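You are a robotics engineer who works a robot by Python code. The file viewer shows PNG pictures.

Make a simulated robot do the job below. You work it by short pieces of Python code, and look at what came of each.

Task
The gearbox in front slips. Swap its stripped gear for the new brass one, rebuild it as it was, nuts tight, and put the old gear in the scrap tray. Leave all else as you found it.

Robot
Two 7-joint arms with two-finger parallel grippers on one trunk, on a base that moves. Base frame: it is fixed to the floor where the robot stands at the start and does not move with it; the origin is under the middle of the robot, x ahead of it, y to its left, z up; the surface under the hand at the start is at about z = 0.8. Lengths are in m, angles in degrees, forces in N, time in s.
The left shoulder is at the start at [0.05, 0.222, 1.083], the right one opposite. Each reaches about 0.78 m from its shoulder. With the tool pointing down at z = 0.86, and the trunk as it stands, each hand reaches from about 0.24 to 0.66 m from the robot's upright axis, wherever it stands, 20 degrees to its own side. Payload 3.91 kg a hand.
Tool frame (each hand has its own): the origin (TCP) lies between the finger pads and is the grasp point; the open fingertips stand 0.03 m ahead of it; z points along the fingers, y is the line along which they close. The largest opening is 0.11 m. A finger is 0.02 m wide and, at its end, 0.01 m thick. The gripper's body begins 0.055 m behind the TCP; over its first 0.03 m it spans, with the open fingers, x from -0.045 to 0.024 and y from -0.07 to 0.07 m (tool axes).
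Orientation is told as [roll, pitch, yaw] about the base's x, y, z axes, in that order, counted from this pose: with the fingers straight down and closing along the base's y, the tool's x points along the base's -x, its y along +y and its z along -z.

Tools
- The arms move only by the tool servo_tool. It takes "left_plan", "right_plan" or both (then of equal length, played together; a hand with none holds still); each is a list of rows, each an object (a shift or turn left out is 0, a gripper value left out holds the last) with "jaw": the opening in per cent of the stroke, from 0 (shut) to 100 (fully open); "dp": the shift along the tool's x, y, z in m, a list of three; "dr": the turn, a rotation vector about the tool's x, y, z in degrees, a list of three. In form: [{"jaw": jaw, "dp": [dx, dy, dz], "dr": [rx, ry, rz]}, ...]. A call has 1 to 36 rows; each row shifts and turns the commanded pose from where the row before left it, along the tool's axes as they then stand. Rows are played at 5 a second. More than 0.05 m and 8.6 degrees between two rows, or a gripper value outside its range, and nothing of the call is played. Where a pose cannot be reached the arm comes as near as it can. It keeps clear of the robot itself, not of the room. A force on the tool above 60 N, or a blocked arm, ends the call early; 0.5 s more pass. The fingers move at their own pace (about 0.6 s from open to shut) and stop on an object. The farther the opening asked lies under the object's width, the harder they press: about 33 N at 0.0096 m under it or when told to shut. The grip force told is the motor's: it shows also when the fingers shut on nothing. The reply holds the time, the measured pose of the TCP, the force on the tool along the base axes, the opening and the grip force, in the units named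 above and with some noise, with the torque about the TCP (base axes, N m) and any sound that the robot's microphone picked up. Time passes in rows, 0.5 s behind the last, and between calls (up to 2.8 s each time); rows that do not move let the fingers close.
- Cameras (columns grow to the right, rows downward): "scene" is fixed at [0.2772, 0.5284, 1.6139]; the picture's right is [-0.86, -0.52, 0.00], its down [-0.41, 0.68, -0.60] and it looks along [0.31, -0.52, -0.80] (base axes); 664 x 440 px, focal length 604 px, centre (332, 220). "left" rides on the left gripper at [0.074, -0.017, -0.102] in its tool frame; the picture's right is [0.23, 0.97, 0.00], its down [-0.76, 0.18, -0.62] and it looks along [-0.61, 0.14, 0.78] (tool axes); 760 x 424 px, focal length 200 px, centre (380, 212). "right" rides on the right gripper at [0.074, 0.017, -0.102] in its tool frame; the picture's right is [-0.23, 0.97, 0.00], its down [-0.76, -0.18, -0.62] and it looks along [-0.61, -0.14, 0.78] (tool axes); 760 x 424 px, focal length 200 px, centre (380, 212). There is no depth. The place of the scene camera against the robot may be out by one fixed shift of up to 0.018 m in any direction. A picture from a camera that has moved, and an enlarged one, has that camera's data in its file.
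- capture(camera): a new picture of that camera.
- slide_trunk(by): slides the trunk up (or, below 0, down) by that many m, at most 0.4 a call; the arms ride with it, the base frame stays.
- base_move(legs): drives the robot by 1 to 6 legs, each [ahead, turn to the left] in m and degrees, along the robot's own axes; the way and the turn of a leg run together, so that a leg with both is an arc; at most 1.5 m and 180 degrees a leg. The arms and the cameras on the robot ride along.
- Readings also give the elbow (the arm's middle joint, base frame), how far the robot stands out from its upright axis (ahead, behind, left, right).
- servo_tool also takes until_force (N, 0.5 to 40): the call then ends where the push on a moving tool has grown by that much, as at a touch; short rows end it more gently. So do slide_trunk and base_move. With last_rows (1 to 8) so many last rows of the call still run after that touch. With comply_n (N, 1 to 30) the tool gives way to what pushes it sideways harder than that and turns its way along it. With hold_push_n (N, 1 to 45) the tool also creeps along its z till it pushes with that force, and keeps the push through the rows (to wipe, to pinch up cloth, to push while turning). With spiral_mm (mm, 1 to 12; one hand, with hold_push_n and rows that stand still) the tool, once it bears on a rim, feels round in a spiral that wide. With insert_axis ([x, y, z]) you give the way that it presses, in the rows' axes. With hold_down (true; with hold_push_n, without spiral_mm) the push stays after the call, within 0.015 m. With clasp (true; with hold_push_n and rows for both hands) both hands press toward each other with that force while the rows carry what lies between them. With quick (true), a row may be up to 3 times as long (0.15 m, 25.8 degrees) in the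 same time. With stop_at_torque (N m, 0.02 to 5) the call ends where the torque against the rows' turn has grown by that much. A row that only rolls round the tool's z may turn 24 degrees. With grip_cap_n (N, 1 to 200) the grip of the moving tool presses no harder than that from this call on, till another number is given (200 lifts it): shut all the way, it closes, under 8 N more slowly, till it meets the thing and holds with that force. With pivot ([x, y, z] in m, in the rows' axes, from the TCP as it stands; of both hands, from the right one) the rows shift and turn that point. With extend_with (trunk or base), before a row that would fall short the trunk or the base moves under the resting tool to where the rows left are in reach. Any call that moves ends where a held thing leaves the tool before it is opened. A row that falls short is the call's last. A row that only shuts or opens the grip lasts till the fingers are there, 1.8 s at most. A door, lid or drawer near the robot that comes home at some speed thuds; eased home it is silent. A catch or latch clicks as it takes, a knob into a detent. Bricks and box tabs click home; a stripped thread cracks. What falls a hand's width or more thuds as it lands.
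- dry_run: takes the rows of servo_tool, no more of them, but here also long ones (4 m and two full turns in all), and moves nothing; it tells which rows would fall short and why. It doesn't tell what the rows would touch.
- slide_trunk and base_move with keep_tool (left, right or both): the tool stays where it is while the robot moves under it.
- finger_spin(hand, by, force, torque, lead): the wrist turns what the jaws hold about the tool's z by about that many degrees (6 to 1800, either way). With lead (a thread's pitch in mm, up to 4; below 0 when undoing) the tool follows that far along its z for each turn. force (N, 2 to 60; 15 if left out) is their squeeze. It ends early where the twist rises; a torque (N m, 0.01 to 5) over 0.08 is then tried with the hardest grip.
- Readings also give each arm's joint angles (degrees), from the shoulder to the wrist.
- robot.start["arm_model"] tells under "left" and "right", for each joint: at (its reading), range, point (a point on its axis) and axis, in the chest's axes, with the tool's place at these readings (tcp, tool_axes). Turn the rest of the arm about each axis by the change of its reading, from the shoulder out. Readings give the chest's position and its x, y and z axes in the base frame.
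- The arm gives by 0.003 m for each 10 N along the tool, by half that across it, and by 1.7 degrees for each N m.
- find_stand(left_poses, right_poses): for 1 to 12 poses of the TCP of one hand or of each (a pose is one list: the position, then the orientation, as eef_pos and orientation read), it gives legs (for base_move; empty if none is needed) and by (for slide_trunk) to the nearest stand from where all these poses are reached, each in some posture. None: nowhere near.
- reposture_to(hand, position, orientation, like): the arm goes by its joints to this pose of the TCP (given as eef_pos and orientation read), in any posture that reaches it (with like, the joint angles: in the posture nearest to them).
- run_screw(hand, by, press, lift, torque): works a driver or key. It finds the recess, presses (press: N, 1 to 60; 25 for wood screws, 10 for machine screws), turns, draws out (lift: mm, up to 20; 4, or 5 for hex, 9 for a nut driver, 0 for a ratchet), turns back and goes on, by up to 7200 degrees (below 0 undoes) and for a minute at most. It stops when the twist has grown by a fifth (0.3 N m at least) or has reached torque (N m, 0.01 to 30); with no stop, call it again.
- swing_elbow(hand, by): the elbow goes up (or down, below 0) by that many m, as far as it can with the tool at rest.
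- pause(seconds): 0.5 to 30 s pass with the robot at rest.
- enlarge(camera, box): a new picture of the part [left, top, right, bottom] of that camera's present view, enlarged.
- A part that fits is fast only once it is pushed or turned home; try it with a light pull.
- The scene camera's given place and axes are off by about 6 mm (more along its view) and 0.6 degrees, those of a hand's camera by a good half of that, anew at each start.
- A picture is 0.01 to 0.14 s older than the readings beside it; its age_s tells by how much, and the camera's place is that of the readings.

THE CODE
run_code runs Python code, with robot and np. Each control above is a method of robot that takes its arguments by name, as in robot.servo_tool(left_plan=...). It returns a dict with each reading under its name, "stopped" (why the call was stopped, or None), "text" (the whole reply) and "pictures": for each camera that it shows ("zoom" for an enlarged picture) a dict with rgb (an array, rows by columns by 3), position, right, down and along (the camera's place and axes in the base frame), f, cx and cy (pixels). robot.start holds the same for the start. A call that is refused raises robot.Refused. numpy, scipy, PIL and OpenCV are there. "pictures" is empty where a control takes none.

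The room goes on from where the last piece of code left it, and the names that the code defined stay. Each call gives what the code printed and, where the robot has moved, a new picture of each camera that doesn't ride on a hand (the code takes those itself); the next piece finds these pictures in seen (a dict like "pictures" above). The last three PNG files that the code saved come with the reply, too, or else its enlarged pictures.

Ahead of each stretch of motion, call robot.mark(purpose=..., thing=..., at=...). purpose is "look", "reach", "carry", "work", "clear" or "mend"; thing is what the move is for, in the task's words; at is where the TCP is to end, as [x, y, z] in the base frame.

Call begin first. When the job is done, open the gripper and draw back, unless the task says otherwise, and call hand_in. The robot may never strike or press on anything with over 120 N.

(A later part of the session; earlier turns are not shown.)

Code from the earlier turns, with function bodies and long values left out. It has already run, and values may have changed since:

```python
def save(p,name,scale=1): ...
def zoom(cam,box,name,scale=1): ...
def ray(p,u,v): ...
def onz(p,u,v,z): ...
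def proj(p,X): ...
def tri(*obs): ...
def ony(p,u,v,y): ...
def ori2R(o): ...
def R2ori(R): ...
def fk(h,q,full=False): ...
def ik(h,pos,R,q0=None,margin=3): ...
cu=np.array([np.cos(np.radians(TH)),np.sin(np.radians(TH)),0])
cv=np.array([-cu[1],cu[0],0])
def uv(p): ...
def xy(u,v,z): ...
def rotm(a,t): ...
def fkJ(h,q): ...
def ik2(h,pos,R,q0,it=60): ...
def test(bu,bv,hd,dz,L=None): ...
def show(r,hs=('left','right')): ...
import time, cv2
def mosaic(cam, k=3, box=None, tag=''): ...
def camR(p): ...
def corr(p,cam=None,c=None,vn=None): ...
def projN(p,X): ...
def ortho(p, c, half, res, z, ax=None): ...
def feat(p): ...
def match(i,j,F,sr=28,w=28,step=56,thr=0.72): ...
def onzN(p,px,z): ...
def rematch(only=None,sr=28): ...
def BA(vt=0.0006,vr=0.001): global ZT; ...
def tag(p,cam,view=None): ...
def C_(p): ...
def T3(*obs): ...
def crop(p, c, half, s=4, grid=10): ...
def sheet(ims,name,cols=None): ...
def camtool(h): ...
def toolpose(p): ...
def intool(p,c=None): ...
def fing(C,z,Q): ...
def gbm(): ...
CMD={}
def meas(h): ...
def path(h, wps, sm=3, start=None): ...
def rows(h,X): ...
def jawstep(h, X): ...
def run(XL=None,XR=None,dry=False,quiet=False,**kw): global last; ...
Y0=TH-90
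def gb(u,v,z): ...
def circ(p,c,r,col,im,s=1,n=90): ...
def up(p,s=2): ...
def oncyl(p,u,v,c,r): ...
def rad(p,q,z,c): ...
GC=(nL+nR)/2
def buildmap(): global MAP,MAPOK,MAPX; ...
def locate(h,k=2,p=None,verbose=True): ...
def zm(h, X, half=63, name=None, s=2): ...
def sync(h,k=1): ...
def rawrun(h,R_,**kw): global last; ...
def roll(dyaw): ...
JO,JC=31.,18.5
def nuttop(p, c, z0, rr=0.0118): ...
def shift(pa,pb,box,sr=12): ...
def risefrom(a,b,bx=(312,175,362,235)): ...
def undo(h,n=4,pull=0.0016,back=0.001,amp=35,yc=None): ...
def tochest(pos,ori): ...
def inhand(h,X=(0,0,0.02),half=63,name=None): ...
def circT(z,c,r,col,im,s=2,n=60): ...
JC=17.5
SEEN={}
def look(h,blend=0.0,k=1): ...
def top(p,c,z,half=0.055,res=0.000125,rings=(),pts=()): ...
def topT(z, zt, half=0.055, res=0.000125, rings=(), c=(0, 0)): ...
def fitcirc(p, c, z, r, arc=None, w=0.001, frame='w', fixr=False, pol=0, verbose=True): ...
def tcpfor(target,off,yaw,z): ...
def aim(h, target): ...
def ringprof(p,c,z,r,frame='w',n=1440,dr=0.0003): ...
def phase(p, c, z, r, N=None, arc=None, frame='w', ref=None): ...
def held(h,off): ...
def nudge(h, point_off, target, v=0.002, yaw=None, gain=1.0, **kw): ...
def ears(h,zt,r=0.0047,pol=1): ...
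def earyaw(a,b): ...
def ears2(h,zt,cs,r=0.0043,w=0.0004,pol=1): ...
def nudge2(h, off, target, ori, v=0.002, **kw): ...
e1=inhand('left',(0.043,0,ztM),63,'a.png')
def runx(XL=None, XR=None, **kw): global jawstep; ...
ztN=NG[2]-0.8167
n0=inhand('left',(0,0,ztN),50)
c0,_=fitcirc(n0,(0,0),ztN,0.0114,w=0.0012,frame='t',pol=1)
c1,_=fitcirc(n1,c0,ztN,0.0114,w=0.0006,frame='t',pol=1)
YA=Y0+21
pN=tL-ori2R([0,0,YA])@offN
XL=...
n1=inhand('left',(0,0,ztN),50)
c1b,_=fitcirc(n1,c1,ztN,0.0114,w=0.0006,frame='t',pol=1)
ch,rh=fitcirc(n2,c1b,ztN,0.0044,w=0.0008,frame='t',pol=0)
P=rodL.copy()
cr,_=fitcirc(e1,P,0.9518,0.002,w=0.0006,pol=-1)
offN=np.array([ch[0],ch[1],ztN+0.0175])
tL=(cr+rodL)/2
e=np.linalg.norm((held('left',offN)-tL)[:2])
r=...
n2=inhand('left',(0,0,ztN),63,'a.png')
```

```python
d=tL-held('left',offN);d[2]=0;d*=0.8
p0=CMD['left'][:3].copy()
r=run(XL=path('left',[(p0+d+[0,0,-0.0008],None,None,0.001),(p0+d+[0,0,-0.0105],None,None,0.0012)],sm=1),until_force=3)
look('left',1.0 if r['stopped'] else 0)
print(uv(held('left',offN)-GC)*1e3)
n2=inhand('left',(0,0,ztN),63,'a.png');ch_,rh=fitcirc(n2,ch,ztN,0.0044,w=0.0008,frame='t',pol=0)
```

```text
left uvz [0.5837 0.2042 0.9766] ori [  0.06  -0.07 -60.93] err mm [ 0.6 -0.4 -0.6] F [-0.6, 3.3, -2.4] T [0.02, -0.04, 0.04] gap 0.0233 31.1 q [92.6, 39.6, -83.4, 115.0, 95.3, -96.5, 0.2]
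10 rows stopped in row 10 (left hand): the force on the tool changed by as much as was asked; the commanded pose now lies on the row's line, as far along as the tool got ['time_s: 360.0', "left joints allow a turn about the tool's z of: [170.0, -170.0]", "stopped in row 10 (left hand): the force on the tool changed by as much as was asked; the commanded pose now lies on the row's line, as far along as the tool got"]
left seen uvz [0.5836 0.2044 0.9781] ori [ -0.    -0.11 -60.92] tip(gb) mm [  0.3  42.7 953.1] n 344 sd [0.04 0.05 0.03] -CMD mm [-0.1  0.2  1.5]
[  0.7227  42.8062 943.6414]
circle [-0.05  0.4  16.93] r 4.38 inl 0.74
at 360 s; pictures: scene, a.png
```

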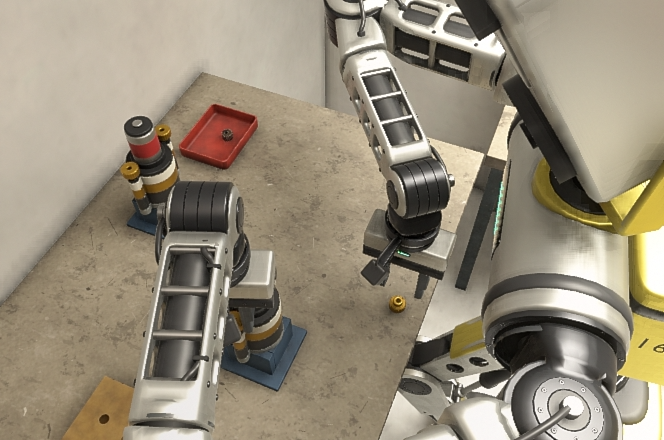

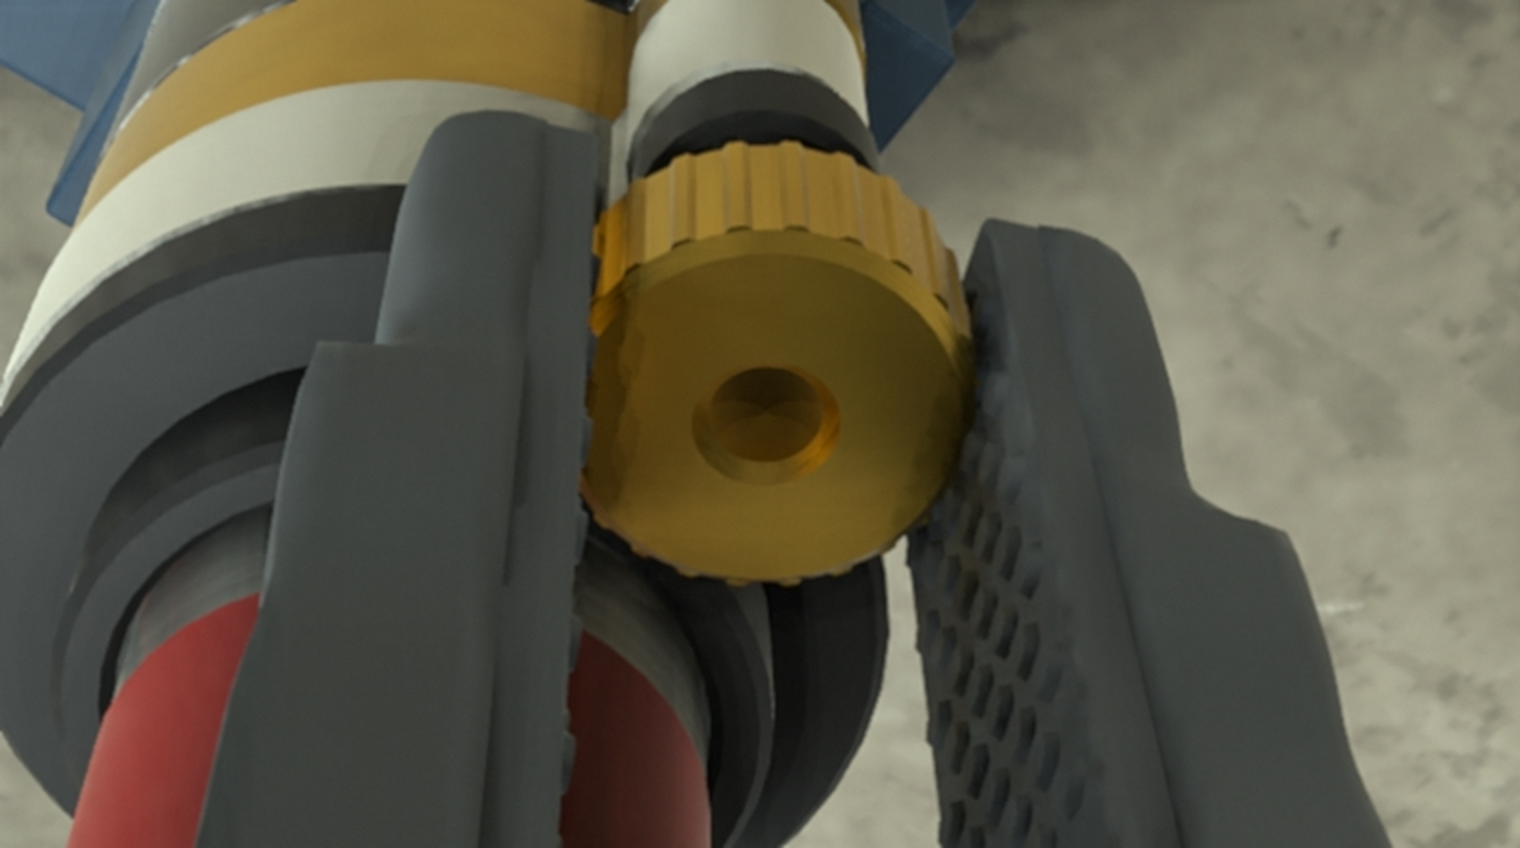

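```python
robot.mark(purpose='work',thing='nut',at=[float(x) for x in np.r_[rodL[:2],0.982]])
Rt=ori2R(CMD['left'][3:]);d=Rt.T@(0.0004*cv+np.array([0,0,-0.0009]))
R_=[{'dp':[float(x) for x in d]}]+[{'dr':[0,0,14.],'dp':[0,0,0.00003]} for _ in range(3)]+[{},{}]
r=rawrun('left',R_,stop_at_torque=0.2)
look('left',1.0)
print(uv(held('left',offN)-GC)*1e3)
n2=inhand('left',(0,0,ztN),63,'a.png');ch_,rh=fitcirc(n2,ch,ztN,0.0044,w=0.0008,frame='t',pol=0)
```

```text
left 6 rows None F [-1.1, -0.2, -0.3] mean [-0.79, 0.18, -0.41] T [-0.02, 0.02, 0.04] gap 0.0233 30.9 ori [-0.1, -0.2, -102.8] ['time_s: 361.5']
left seen uvz [0.5834 0.2047 0.978 ] ori [   0.02   -0.17 -102.91] tip(gb) mm [  0.2  43.  953. ] n 336 sd [0.05 0.05 0.04] -CMD mm [-0.1  0.3 -0.1]
[  0.5122  42.7584 943.5246]
circle [-0.01  0.37 16.93] r 4.36 inl 0.98
at 362 s; pictures: scene, a.png
```

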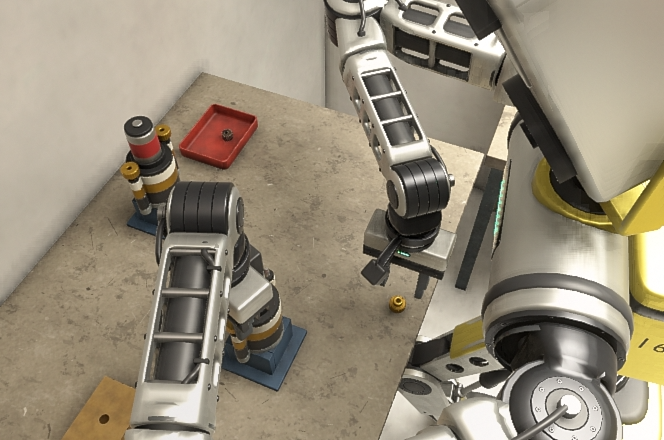

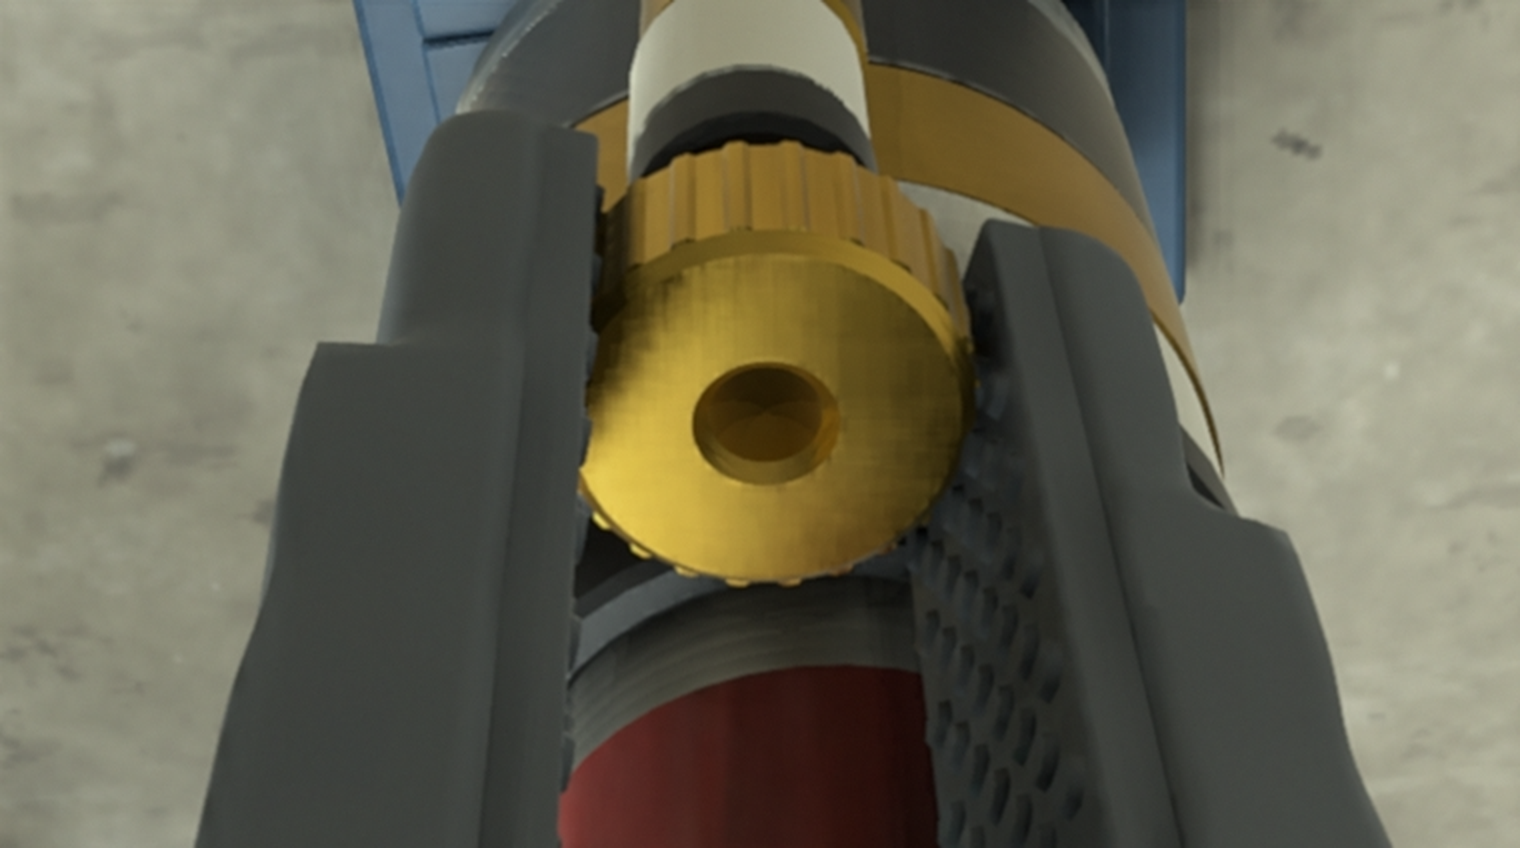

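```python
def tighten(h,axis,n=4,amp=35,z=0.9822,lim=0.2,push=0.0003):
    y=CMD[h][5];Rt=ori2R(CMD[h][3:]);d=np.r_[axis[:2],z]-CMD[h][:3];R_=[]
    for k in range(n):
        R_.append({'jaw':JO});b=roll(Y0+amp-y)
        if k==0:
            if d[2]>0.001:
                R_.append({'dp':[float(x) for x in Rt.T@d]})
            elif np.linalg.norm(d)>0.0004:
                R_.append({'dp':[float(x) for x in Rt.T@d]})
        R_+=b+[{'jaw':JC}]+roll(-2*amp);y=Y0-amp
    r=rawrun(h,R_,stop_at_torque=lim);look(h,1.0);return r
def nuttop(h,axis,z0):
    # height of the nut's top from where its hole shows along the tool's x, and from its size
    zt_=SEEN[h][2]-z0;n_=inhand(h,(0,0,zt_),63,'a.png')
    c_,r_=fitcirc(n_,(0,0.0003),zt_,0.0044,w=0.001,frame='t',pol=0,verbose=False)
    c2_,r2_=fitcirc(n_,c_,zt_,0.01147,w=0.0004,frame='t',pol=0,arc=[(-50,50),(130,230)],verbose=False)
    q=intool(n_);o=q['position'];R=ori2R(SEEN[h][3:]);O=SEEN[h][:3]+R@o;D=R@(c_-o)
    t=((axis[:2]-O[:2])@D[:2])/(D[:2]@D[:2]);P=O+t*D
    print('hole (tool)',np.round(c_*1e3,2),'r',round(r_*1e3,2),round(r2_*1e3,2),'top by axis',round(P[2]*1e3,2),'off',np.round(uv(P-axis)[:2]*1e3,2),'top by size',round((O+D*0.01147/r2_)[2]*1e3,2))
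    return P[2]
axL=gb(0.0006,0.0429,0.95)
nuttop('left',axL,0.9611)
r=tighten('left',axL-0.0002*cu,4)
nuttop('left',axL,0.9605)
```

```text
hole (tool) [ 0.05  0.36 16.85] r 4.37 11.5 top by axis 961.11 off [-0.08  0.01] top by size 961.36
left 33 rows None F [-1.4, 1.9, 1.5] mean None T [0.16, 0.11, 0.03] gap 0.0235 13.5 ori [-0.1, -0.3, -117.4] ['time_s: 371.9']
left seen uvz [0.583  0.2047 0.9821] ori [  -0.21   -0.11 -117.44] tip(gb) mm [ -0.4  43.  957.1] n 336 sd [0.05 0.04 0.04] -CMD mm [-0.5 -0.1  4.1]
hole (tool) [ 0.42  0.28 21.58] r 4.35 11.46 top by axis 960.38 off [-0.54  0.19] top by size 960.42
at 372 s; pictures: scene, a.png
```

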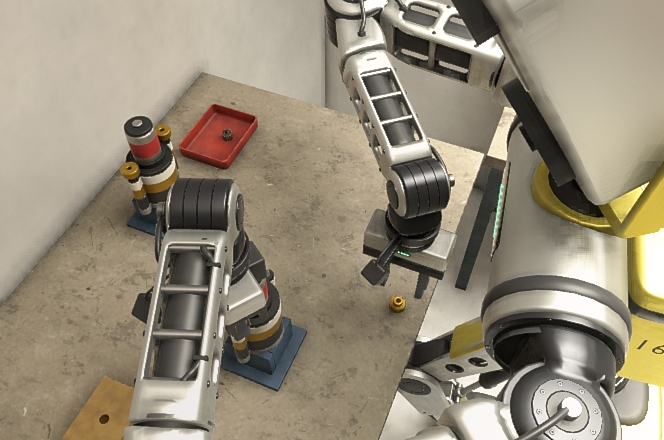

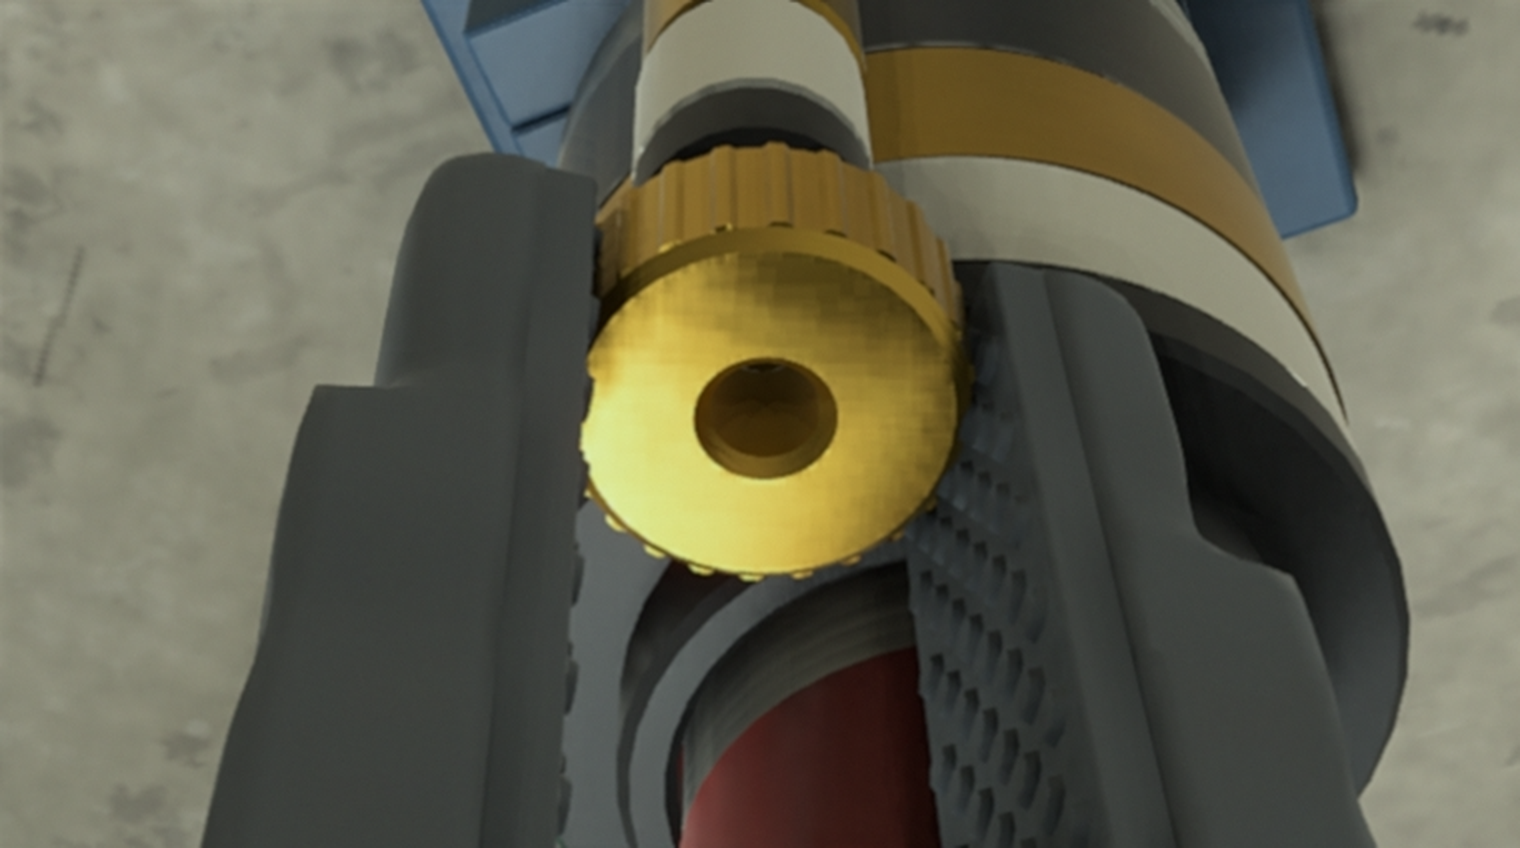

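```python
zN=0.9604
for k in range(4):
    r=tighten('left',axL-0.0002*cu,4)
    zN=nuttop('left',axL,zN-0.0006)
    if r['stopped']:break
```

```text
left 33 rows None F [-4.3, 2.9, 3.0] mean None T [0.06, 0.02, -0.02] gap 0.0241 16.6 ori [-0.4, -0.2, -117.0] ['time_s: 382.2']
left seen uvz [0.5831 0.204  0.9828] ori [  -0.3    -0.15 -116.82] tip(gb) mm [ -0.3  42.3 957.8] n 340 sd [0.05 0.04 0.04] -CMD mm [ 0.2 -0.6  0.7]
hole (tool) [ 1.29  0.25 22.98] r 4.35 11.46 top by axis 959.2 off [-0.03  0.01] top by size 959.65
left 33 rows None F [-5.5, -1.4, 0.4] mean None T [-0.01, 0.07, 0.03] gap 0.0241 15.9 ori [-0.4, -0.7, -117.6] ['time_s: 392.5']
left seen uvz [0.5834 0.2044 0.982 ] ori [  -0.34   -0.46 -117.59] tip(gb) mm [ -0.1  42.7 957. ] n 337 sd [0.05 0.04 0.04] -CMD mm [ 0.3  0.4 -0.8]
hole (tool) [ 0.67  0.35 23.39] r 4.35 11.47 top by axis 958.42 off [-0.  0.] top by size 958.61
left 32 rows None F [-4.7, -1.8, 0.6] mean None T [0.01, 0.16, 0.02] gap 0.0241 16.0 ori [-0.3, -0.4, -117.1] ['time_s: 402.8']
left seen uvz [0.5834 0.2043 0.982 ] ori [  -0.32   -0.36 -117.34] tip(gb) mm [ -0.1  42.6 957.1] n 342 sd [0.05 0.04 0.04] -CMD mm [-0.  -0.1  0.1]
hole (tool) [ 0.73  0.38 24.23] r 4.36 11.5 top by axis 957.67 off [ 0.04 -0.02] top by size 958.11
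left 32 rows None F [-3.4, 0.0, -0.4] mean None T [0.03, 0.06, 0.02] gap 0.0235 13.3 ori [-0.2, -0.2, -117.0] ['time_s: 413.7']
left seen uvz [0.5837 0.2049 0.9816] ori [  -0.23   -0.17 -117.07] tip(gb) mm [  0.3  43.2 956.6] n 343 sd [0.05 0.04 0.04] -CMD mm [ 0.3  0.6 -0.5]
hole (tool) [-0.08  0.39 24.52] r 4.36 11.52 top by axis 957.05 off [ 0. -0.] top by size 957.57
at 414 s; pictures: scene, a.png
```

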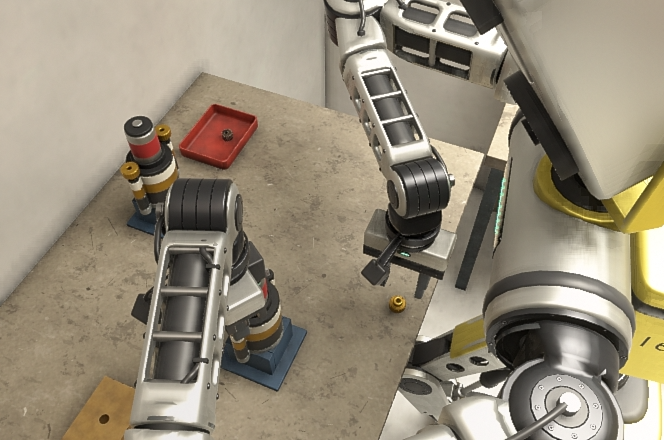

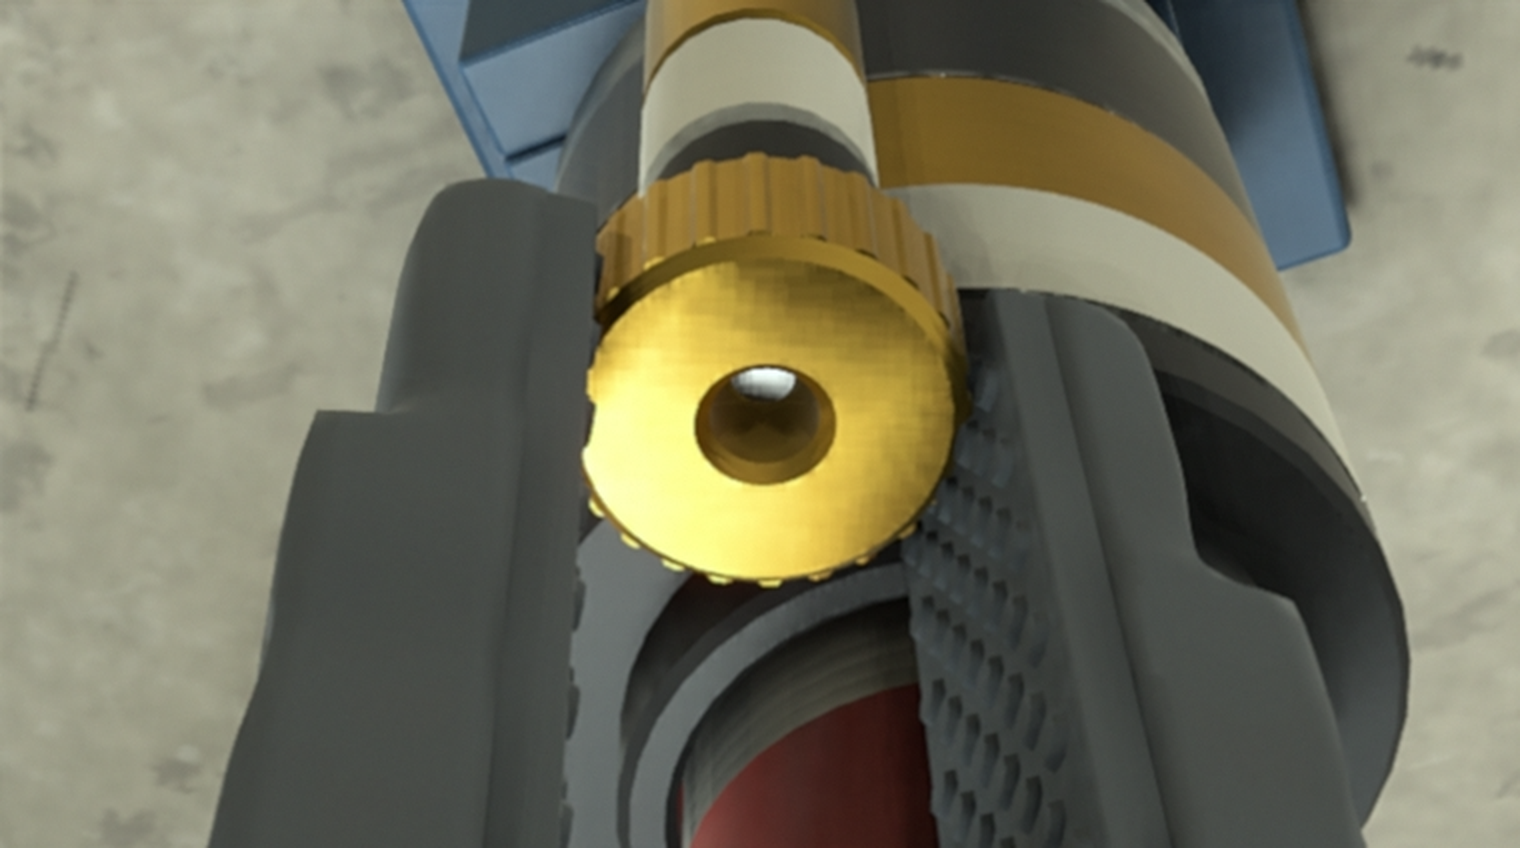

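```python
r=tighten('left',axL-0.0004*cu,4,lim=0.15)
zN=nuttop('left',axL,0.957)
print(r['text'])
```

```text
left 33 rows stopped in row 18 (left hand): the torque grew by the amount asked; the commanded pose is now the measured one F [-0.5, 0.5, 1.1] mean None T [0.01, 0.02, 0.03] gap 0.034 0.0 ori [-0.4, -0.4, -95.2] ['time_s: 419.7', 'stopped in row 18 (left hand): the torque grew by the amount asked; the commanded pose is now the measured one']
left seen uvz [0.5838 0.2041 0.9829] ori [ -0.39  -0.38 -95.33] tip(gb) mm [  0.4  42.3 957.9] n 283 sd [0.06 0.07 0.05] -CMD mm [ 0.1 -0.8  1.3]
hole (tool) [ 0.88  0.17 25.93] r 4.37 11.48 top by axis 956.64 off [0.13 0.01] top by size 957.15
time_s: 419.7
left_eef_pos: [0.5518, 0.2803, 0.9816]
left_orientation: [-0.4, -0.4, -95.2]
left_force: [-0.5, 0.5, 1.1]
left_torque: [0.01, 0.02, 0.03]
left_finger_gap: 0.034
left_finger_force: 0.0
left_joint angles: [89.2, 39.1, -79.0, 114.5, 94.4, -99.6, -34.2]
left_elbow: [0.3989, 0.5216, 1.1213]
right_eef_pos: [0.4193, 0.0751, 0.8857]
right_orientation: [-0.1, 0.1, -82.2]
right_force: [0.2, 0.1, 0.0]
right_torque: [-0.01, -0.02, -0.04]
right_finger_gap: 0.044
right_finger_force: 0.2
right_joint angles: [91.4, 16.8, -103.0, 139.6, -98.8, 80.7, 40.3]
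right_elbow: [0.6181, -0.1293, 1.1239]
left joints allow a turn about the tool's z of: [130.0, -210.0]
trunk travel left (down, up): [-0.364, 0.119]
robot x, y, heading: [0.2124, 0.064, 15.0]
stands out: [0.443, 0.293, 0.458, 0.358]
chest position: [0.2136, 0.0645, 1.1221]
chest axes: [[0.967, 0.2548, 0.0001], [-0.2548, 0.967, 0.0], [-0.0001, 0.0, 1.0]]
stopped in row 18 (left hand): the torque grew by the amount asked; the commanded pose is now the measured one
at 420 s; pictures: scene, a.png
```

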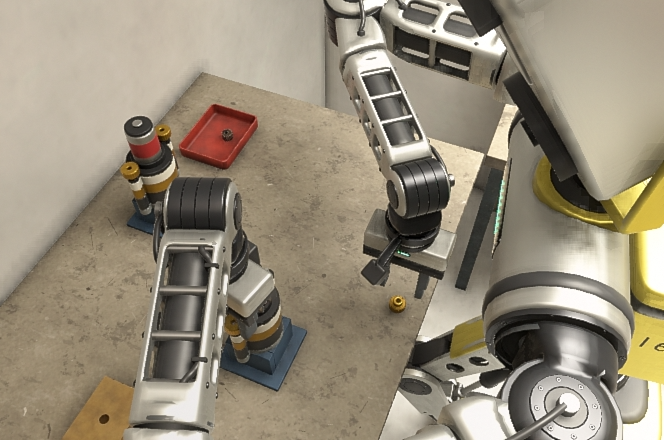

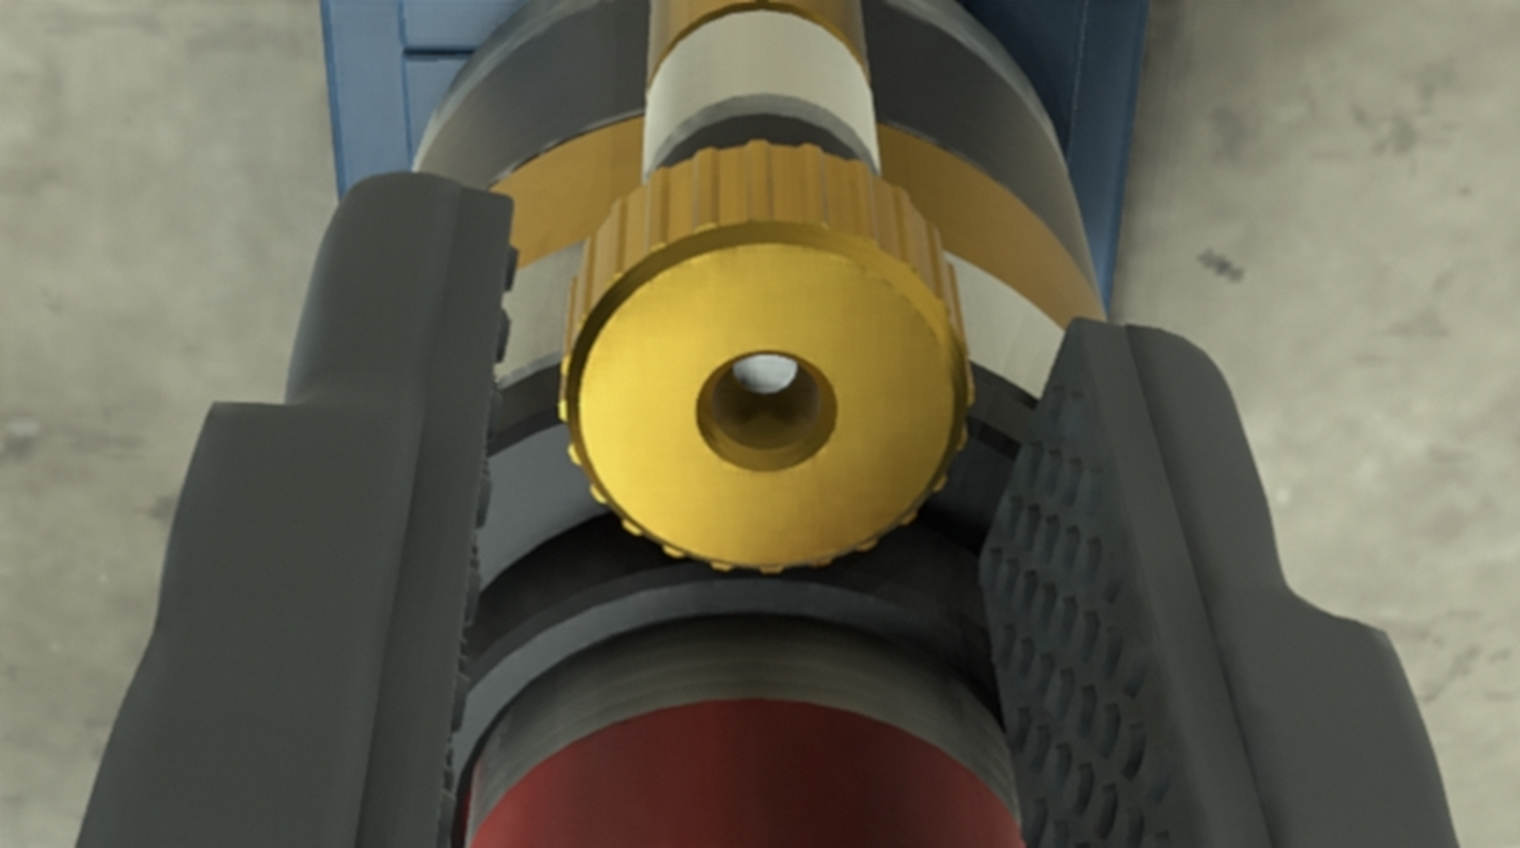

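```python
Rt=ori2R(CMD['left'][3:]);d=np.r_[(axL-0.0003*cu)[:2],0.978]-CMD['left'][:3]
y=CMD['left'][5];n=2;dl=Rt.T@d/n
R_=[]
X=path('left',[(np.r_[(axL-0.0003*cu)[:2],0.978],[0,0,Y0+20],None,0.003,8.0)],sm=1)
r=run(XL=X);assert not r['stopped']
r=rawrun('left',[{'jaw':10},{},{}]);look('left',0)
t0=inhand('left',(0,0,0.021),63)
r=rawrun('left',[{'dr':[0,0,2.0]} for _ in range(20)]+[{},{}],stop_at_torque=0.25)
look('left',1.0)
t1=inhand('left',(0,0,0.021),63)
sheet([up(t0,1).crop((200,0,560,424)).resize((720,848)),up(t1,1).crop((200,0,560,424)).resize((720,848))],'a.png')
```

```text
left uvz [0.5846 0.2033 0.9755] ori [  0.12  -0.16 -62.4 ] err mm [ 1.1 -1.3 -2.5] F [0.0, -0.7, 0.0] T [-0.01, 0.05, -0.04] gap 0.034 0.0 q [88.6, 39.3, -79.4, 115.2, 93.1, -99.0, -1.1]
5 rows None ['time_s: 421.1', "left joints allow a turn about the tool's z of: [170.0, -170.0]"]
left 3 rows None F [0.1, 1.4, 0.7] mean [0.03, 0.5, 0.25] T [0.02, -0.03, -0.01] gap 0.0238 33.0 ori [0.0, -0.1, -62.3] ['time_s: 422.1']
left seen uvz [0.5837 0.2042 0.9778] ori [  0.1   -0.17 -62.46] tip(gb) mm [  0.5  42.5 952.8] n 342 sd [0.04 0.05 0.04] -CMD mm [ 0.2 -0.4 -0.2]
left 22 rows stopped in row 7 (left hand): the torque grew by the amount asked; the commanded pose is now the measured one F [0.0, 0.5, 0.0] mean None T [-0.01, 0.01, -0.14] gap 0.0238 33.3 ori [0.1, -0.2, -72.5] ['time_s: 425.0', 'stopped in row 7 (left hand): the torque grew by the amount asked; the commanded pose is now the measured one']
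left seen uvz [0.5837 0.2042 0.9778] ori [  0.06  -0.17 -72.58] tip(gb) mm [  0.5  42.4 952.8] n 352 sd [0.04 0.05 0.04] -CMD mm [ 0.2 -0.4 -0.2]
at 425 s; pictures: scene, a.png
```

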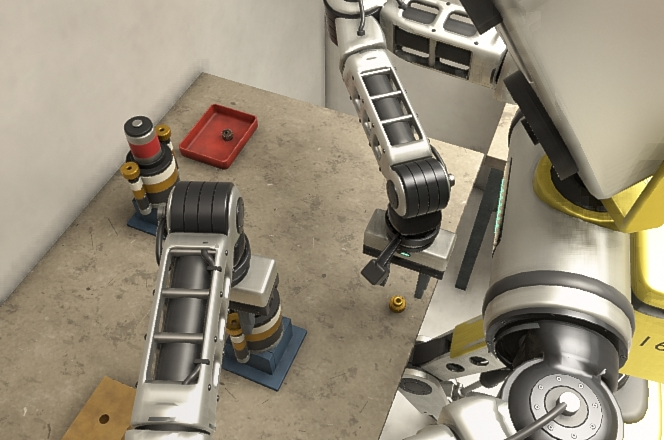

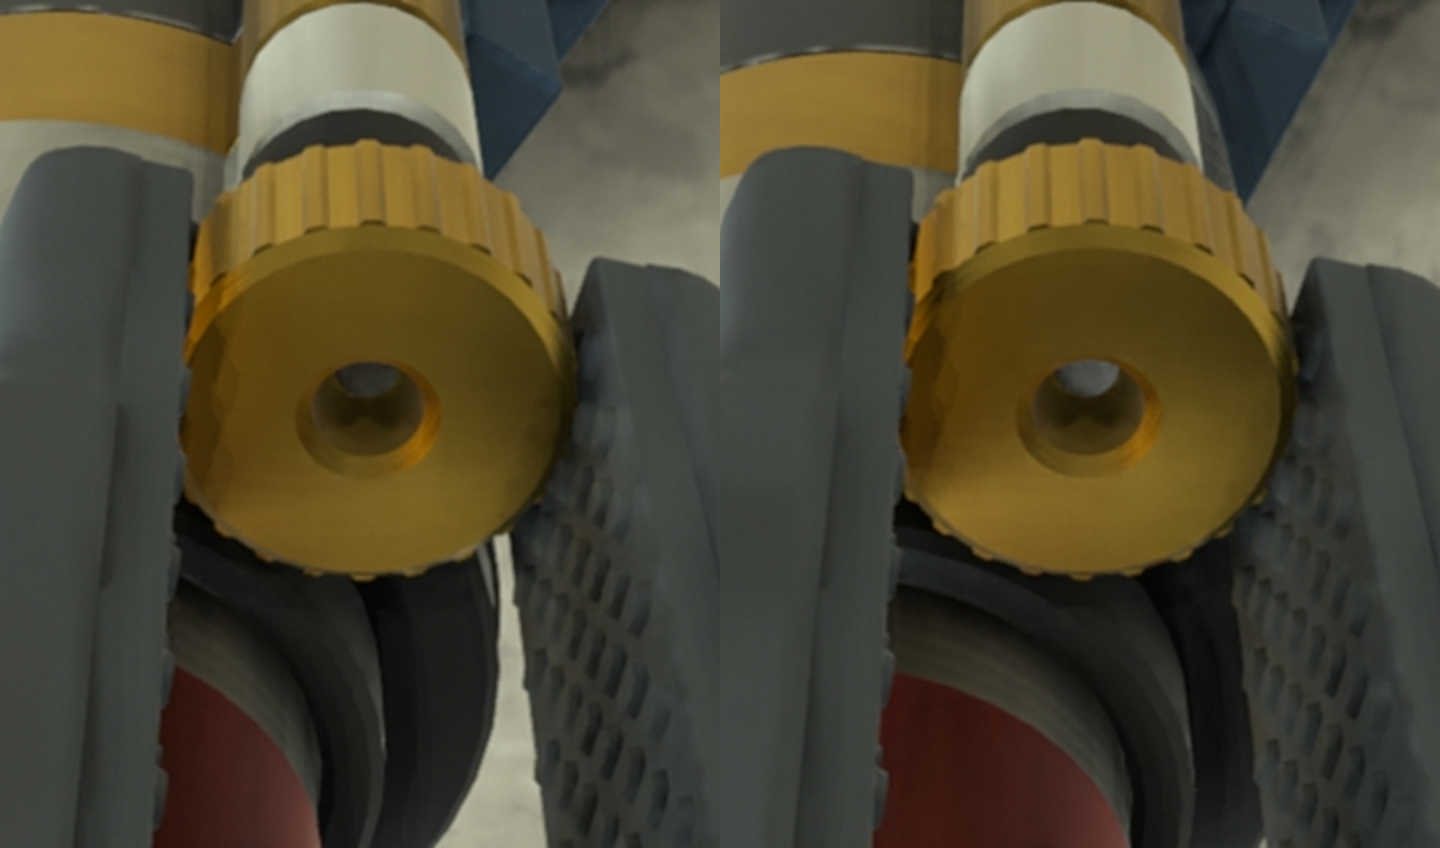

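```python
log=[]
for k in range(6):
    r=rawrun('left',[{'dr':[0,0,2.0]},{'dr':[0,0,2.0]},{},{}],stop_at_torque=0.5)
    Tz=r['left_torque'][2];look('left',0);log.append((SEEN['left'][5],Tz))
    if r['stopped'] or Tz>0.42:break
print(log)
t2=inhand('left',(0,0,0.021),63)
sheet([up(t1,1).crop((200,0,560,424)).resize((720,848)),up(t2,1).crop((200,0,560,424)).resize((720,848))],'a.png')
print(r['text'])
```

```text
left 4 rows None F [1.3, -3.4, -0.2] mean [0.83, -2.47, -0.22] T [-0.01, -0.02, 0.15] gap 0.0238 33.3 ori [0.1, -0.4, -75.8] ['time_s: 426.3']
left seen uvz [0.5837 0.2042 0.9778] ori [  0.07  -0.29 -75.91] tip(gb) mm [  0.5  42.4 952.8] n 349 sd [0.04 0.05 0.04] -CMD mm [-0.  0. -0.]
left 4 rows None F [0.1, 1.0, -0.1] mean [0.33, -0.85, 0.18] T [-0.01, 0.01, 0.14] gap 0.0239 33.0 ori [-0.1, -0.4, -79.9] ['time_s: 427.6']
left seen uvz [0.5839 0.2041 0.9778] ori [  0.02  -0.34 -79.96] tip(gb) mm [  0.7  42.3 952.8] n 343 sd [0.05 0.06 0.04] -CMD mm [ 0.2 -0.1 -0. ]
left 4 rows None F [0.0, 0.1, 0.5] mean [-0.64, 0.04, -0.41] T [0.0, 0.02, 0.2] gap 0.0239 32.8 ori [0.0, -0.4, -83.7] ['time_s: 428.5']
left seen uvz [0.5844 0.2043 0.9779] ori [ -0.05  -0.38 -83.76] tip(gb) mm [  1.1  42.5 952.9] n 347 sd [0.05 0.06 0.04] -CMD mm [0.6 0.2 0.1]
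left 4 rows None F [-0.8, -0.2, 1.0] mean [-0.32, 0.23, -0.11] T [-0.03, 0.03, 0.17] gap 0.0239 32.4 ori [0.3, -0.3, -87.6] ['time_s: 429.4']
left seen uvz [0.5842 0.2042 0.978 ] ori [  0.16  -0.25 -87.75] tip(gb) mm [  1.   42.4 953. ] n 345 sd [0.04 0.06 0.04] -CMD mm [0.5 0.1 0.2]
left 4 rows None F [-0.3, -0.7, -0.7] mean [-0.79, 0.17, -0.18] T [-0.04, 0.01, 0.11] gap 0.0237 32.9 ori [0.0, -0.5, -91.8] ['time_s: 430.3']
left seen uvz [0.5842 0.2044 0.9781] ori [  0.06  -0.3  -91.93] tip(gb) mm [  1.   42.6 953.1] n 322 sd [0.05 0.06 0.04] -CMD mm [0.5 0.2 0.3]
left 4 rows None F [-0.2, -0.5, -0.6] mean [-0.3, -0.14, -0.24] T [-0.01, 0.01, 0.01] gap 0.0232 33.0 ori [0.2, -0.1, -96.2] ['time_s: 431.8']
left seen uvz [0.5842 0.2044 0.9783] ori [  0.2   -0.11 -96.24] tip(gb) mm [  1.   42.7 953.3] n 325 sd [0.05 0.06 0.04] -CMD mm [0.4 0.2 0.5]
[(np.float64(-75.90659608940652), 0.15), (np.float64(-79.96054155682856), 0.14), (np.float64(-83.75558315271081), 0.2), (np.float64(-87.74927358093906), 0.17), (np.float64(-91.92760722215463), 0.11), (np.float64(-96.24276571524923), 0.01)]
time_s: 431.8
left_eef_pos: [0.5509, 0.2815, 0.9771]
left_orientation: [0.2, -0.1, -96.2]
left_force: [-0.2, -0.5, -0.6]
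left_mean force: [-0.3, -0.14, -0.24]
left_torque: [-0.01, 0.01, 0.01]
left_finger_gap: 0.0232
left_finger_force: 33.0
left_joint angles: [88.2, 39.3, -79.0, 115.2, 92.8, -99.2, -34.9]
left_elbow: [0.3991, 0.5188, 1.1179]
right_eef_pos: [0.4196, 0.0751, 0.8857]
right_orientation: [-0.1, 0.1, -82.2]
right_force: [0.2, -0.1, -0.5]
right_mean force: [-0.3, -0.01, 0.01]
right_torque: [0.01, -0.02, 0.0]
right_finger_gap: 0.044
right_finger_force: 0.0
right_joint angles: [91.2, 16.8, -103.3, 139.5, -99.1, 80.6, 40.3]
right_elbow: [0.6181, -0.1293, 1.1239]
left joints allow a turn about the tool's z of: [130.0, -210.0]
trunk travel left (down, up): [-0.365, 0.118]
robot x, y, heading: [0.2123, 0.064, 15.0]
stands out: [0.442, 0.293, 0.458, 0.358]
chest position: [0.2147, 0.0623, 1.1234]
chest axes: [[0.967, 0.2549, 0.0], [-0.2549, 0.967, 0.0], [0.0, 0.0, 1.0]]
at 432 s; pictures: scene, a.png
```

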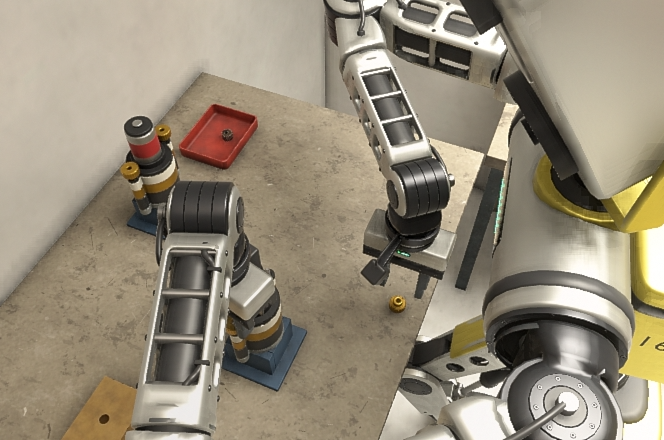

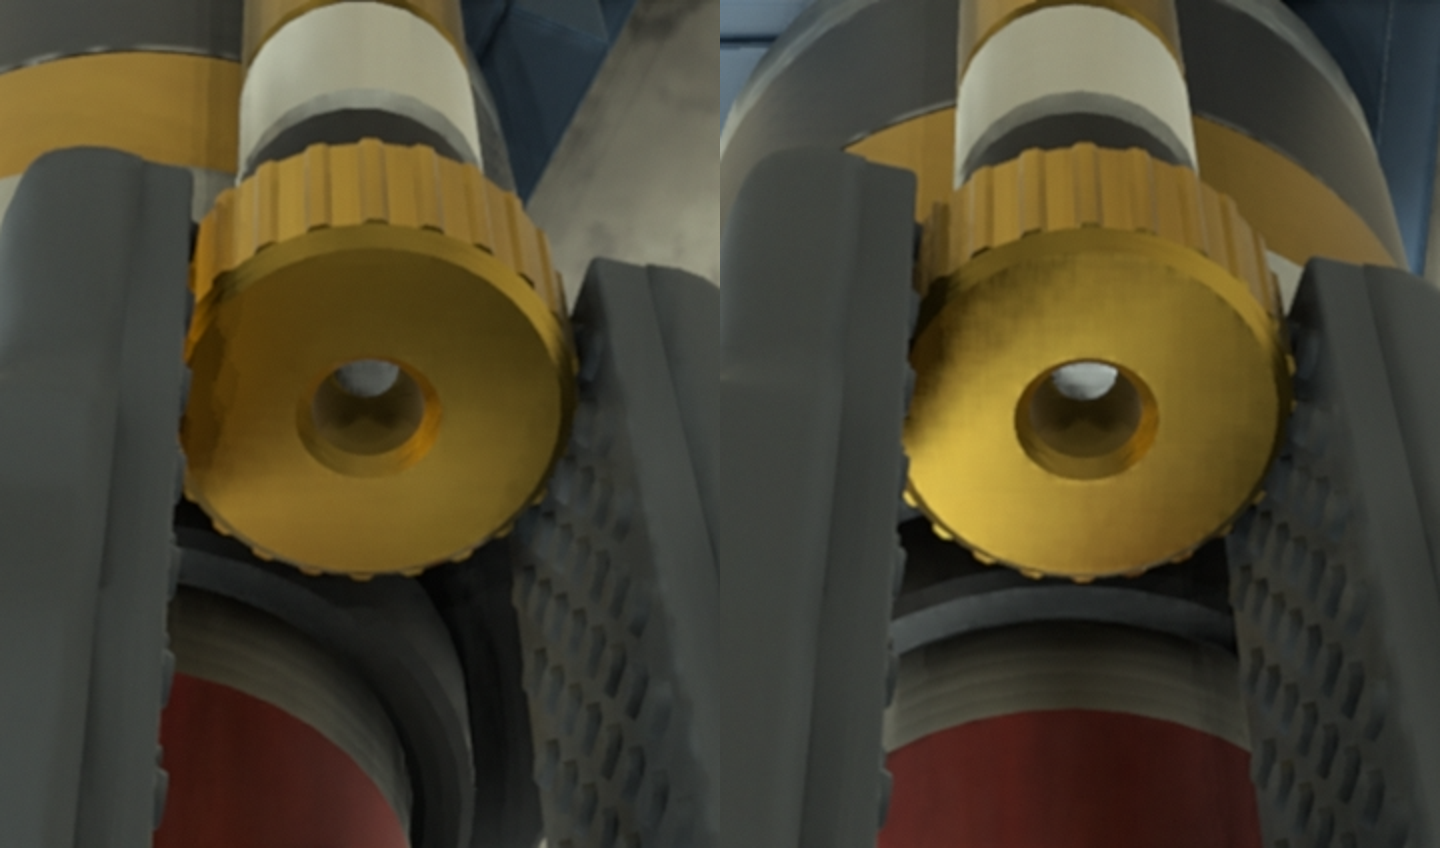

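```python
def ribphase(p,h,zt_):
    # angle of the knurl's ribs in the tool frame, modulo 15 degrees
    c_,_r=fitcirc(p,(0.0003,0.0003),zt_,0.0044,w=0.001,frame='t',pol=0,verbose=False)
    t=np.radians(np.arange(-45,45,0.1));G=np.asarray(p['rgb']).astype(np.float32).mean(2);out=[]
    for dz in (0.004,0.006,0.008):
        X=c_+0.0127*np.stack([np.cos(t),np.sin(t),0*t],1)+[0,0,dz];px,_=projN(intool(p),X);px=(px-.5).astype(np.float32)
        I=cv2.remap(G,px[None,:,0],px[None,:,1],cv2.INTER_CUBIC)[0];g=np.abs(np.gradient(I));out.append(np.sum((g-g.mean())*np.exp(24j*t)))
    return np.degrees(np.angle(np.sum(out)))/24
print([round(ribphase(p,'left',0.021),2) for p in (t0,t1,t2)])
r=rawrun('left',[{'dr':[0,0,2.7]} for _ in range(3)],stop_at_torque=0.45)
look('left',1.0)
t3=inhand('left',(0,0,0.021),63);print(ribphase(t3,'left',0.021))
sheet([up(t2,1).crop((200,0,560,424)).resize((720,848)),up(t3,1).crop((200,0,560,424)).resize((720,848))],'a.png')
```

```text
[np.float64(3.13), np.float64(3.32), np.float64(3.42)]
left 3 rows None F [0.1, 0.3, 0.2] mean None T [0.04, 0.05, 0.28] gap 0.0231 32.7 ori [0.1, -0.2, -103.3] ['time_s: 432.7']
left seen uvz [0.5842 0.2046 0.9782] ori [   0.12   -0.15 -103.32] tip(gb) mm [  1.   42.8 953.2] n 350 sd [0.05 0.05 0.04] -CMD mm [0.5 0.4 0.4]
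-4.70587946647873
at 433 s; pictures: scene, a.png
```

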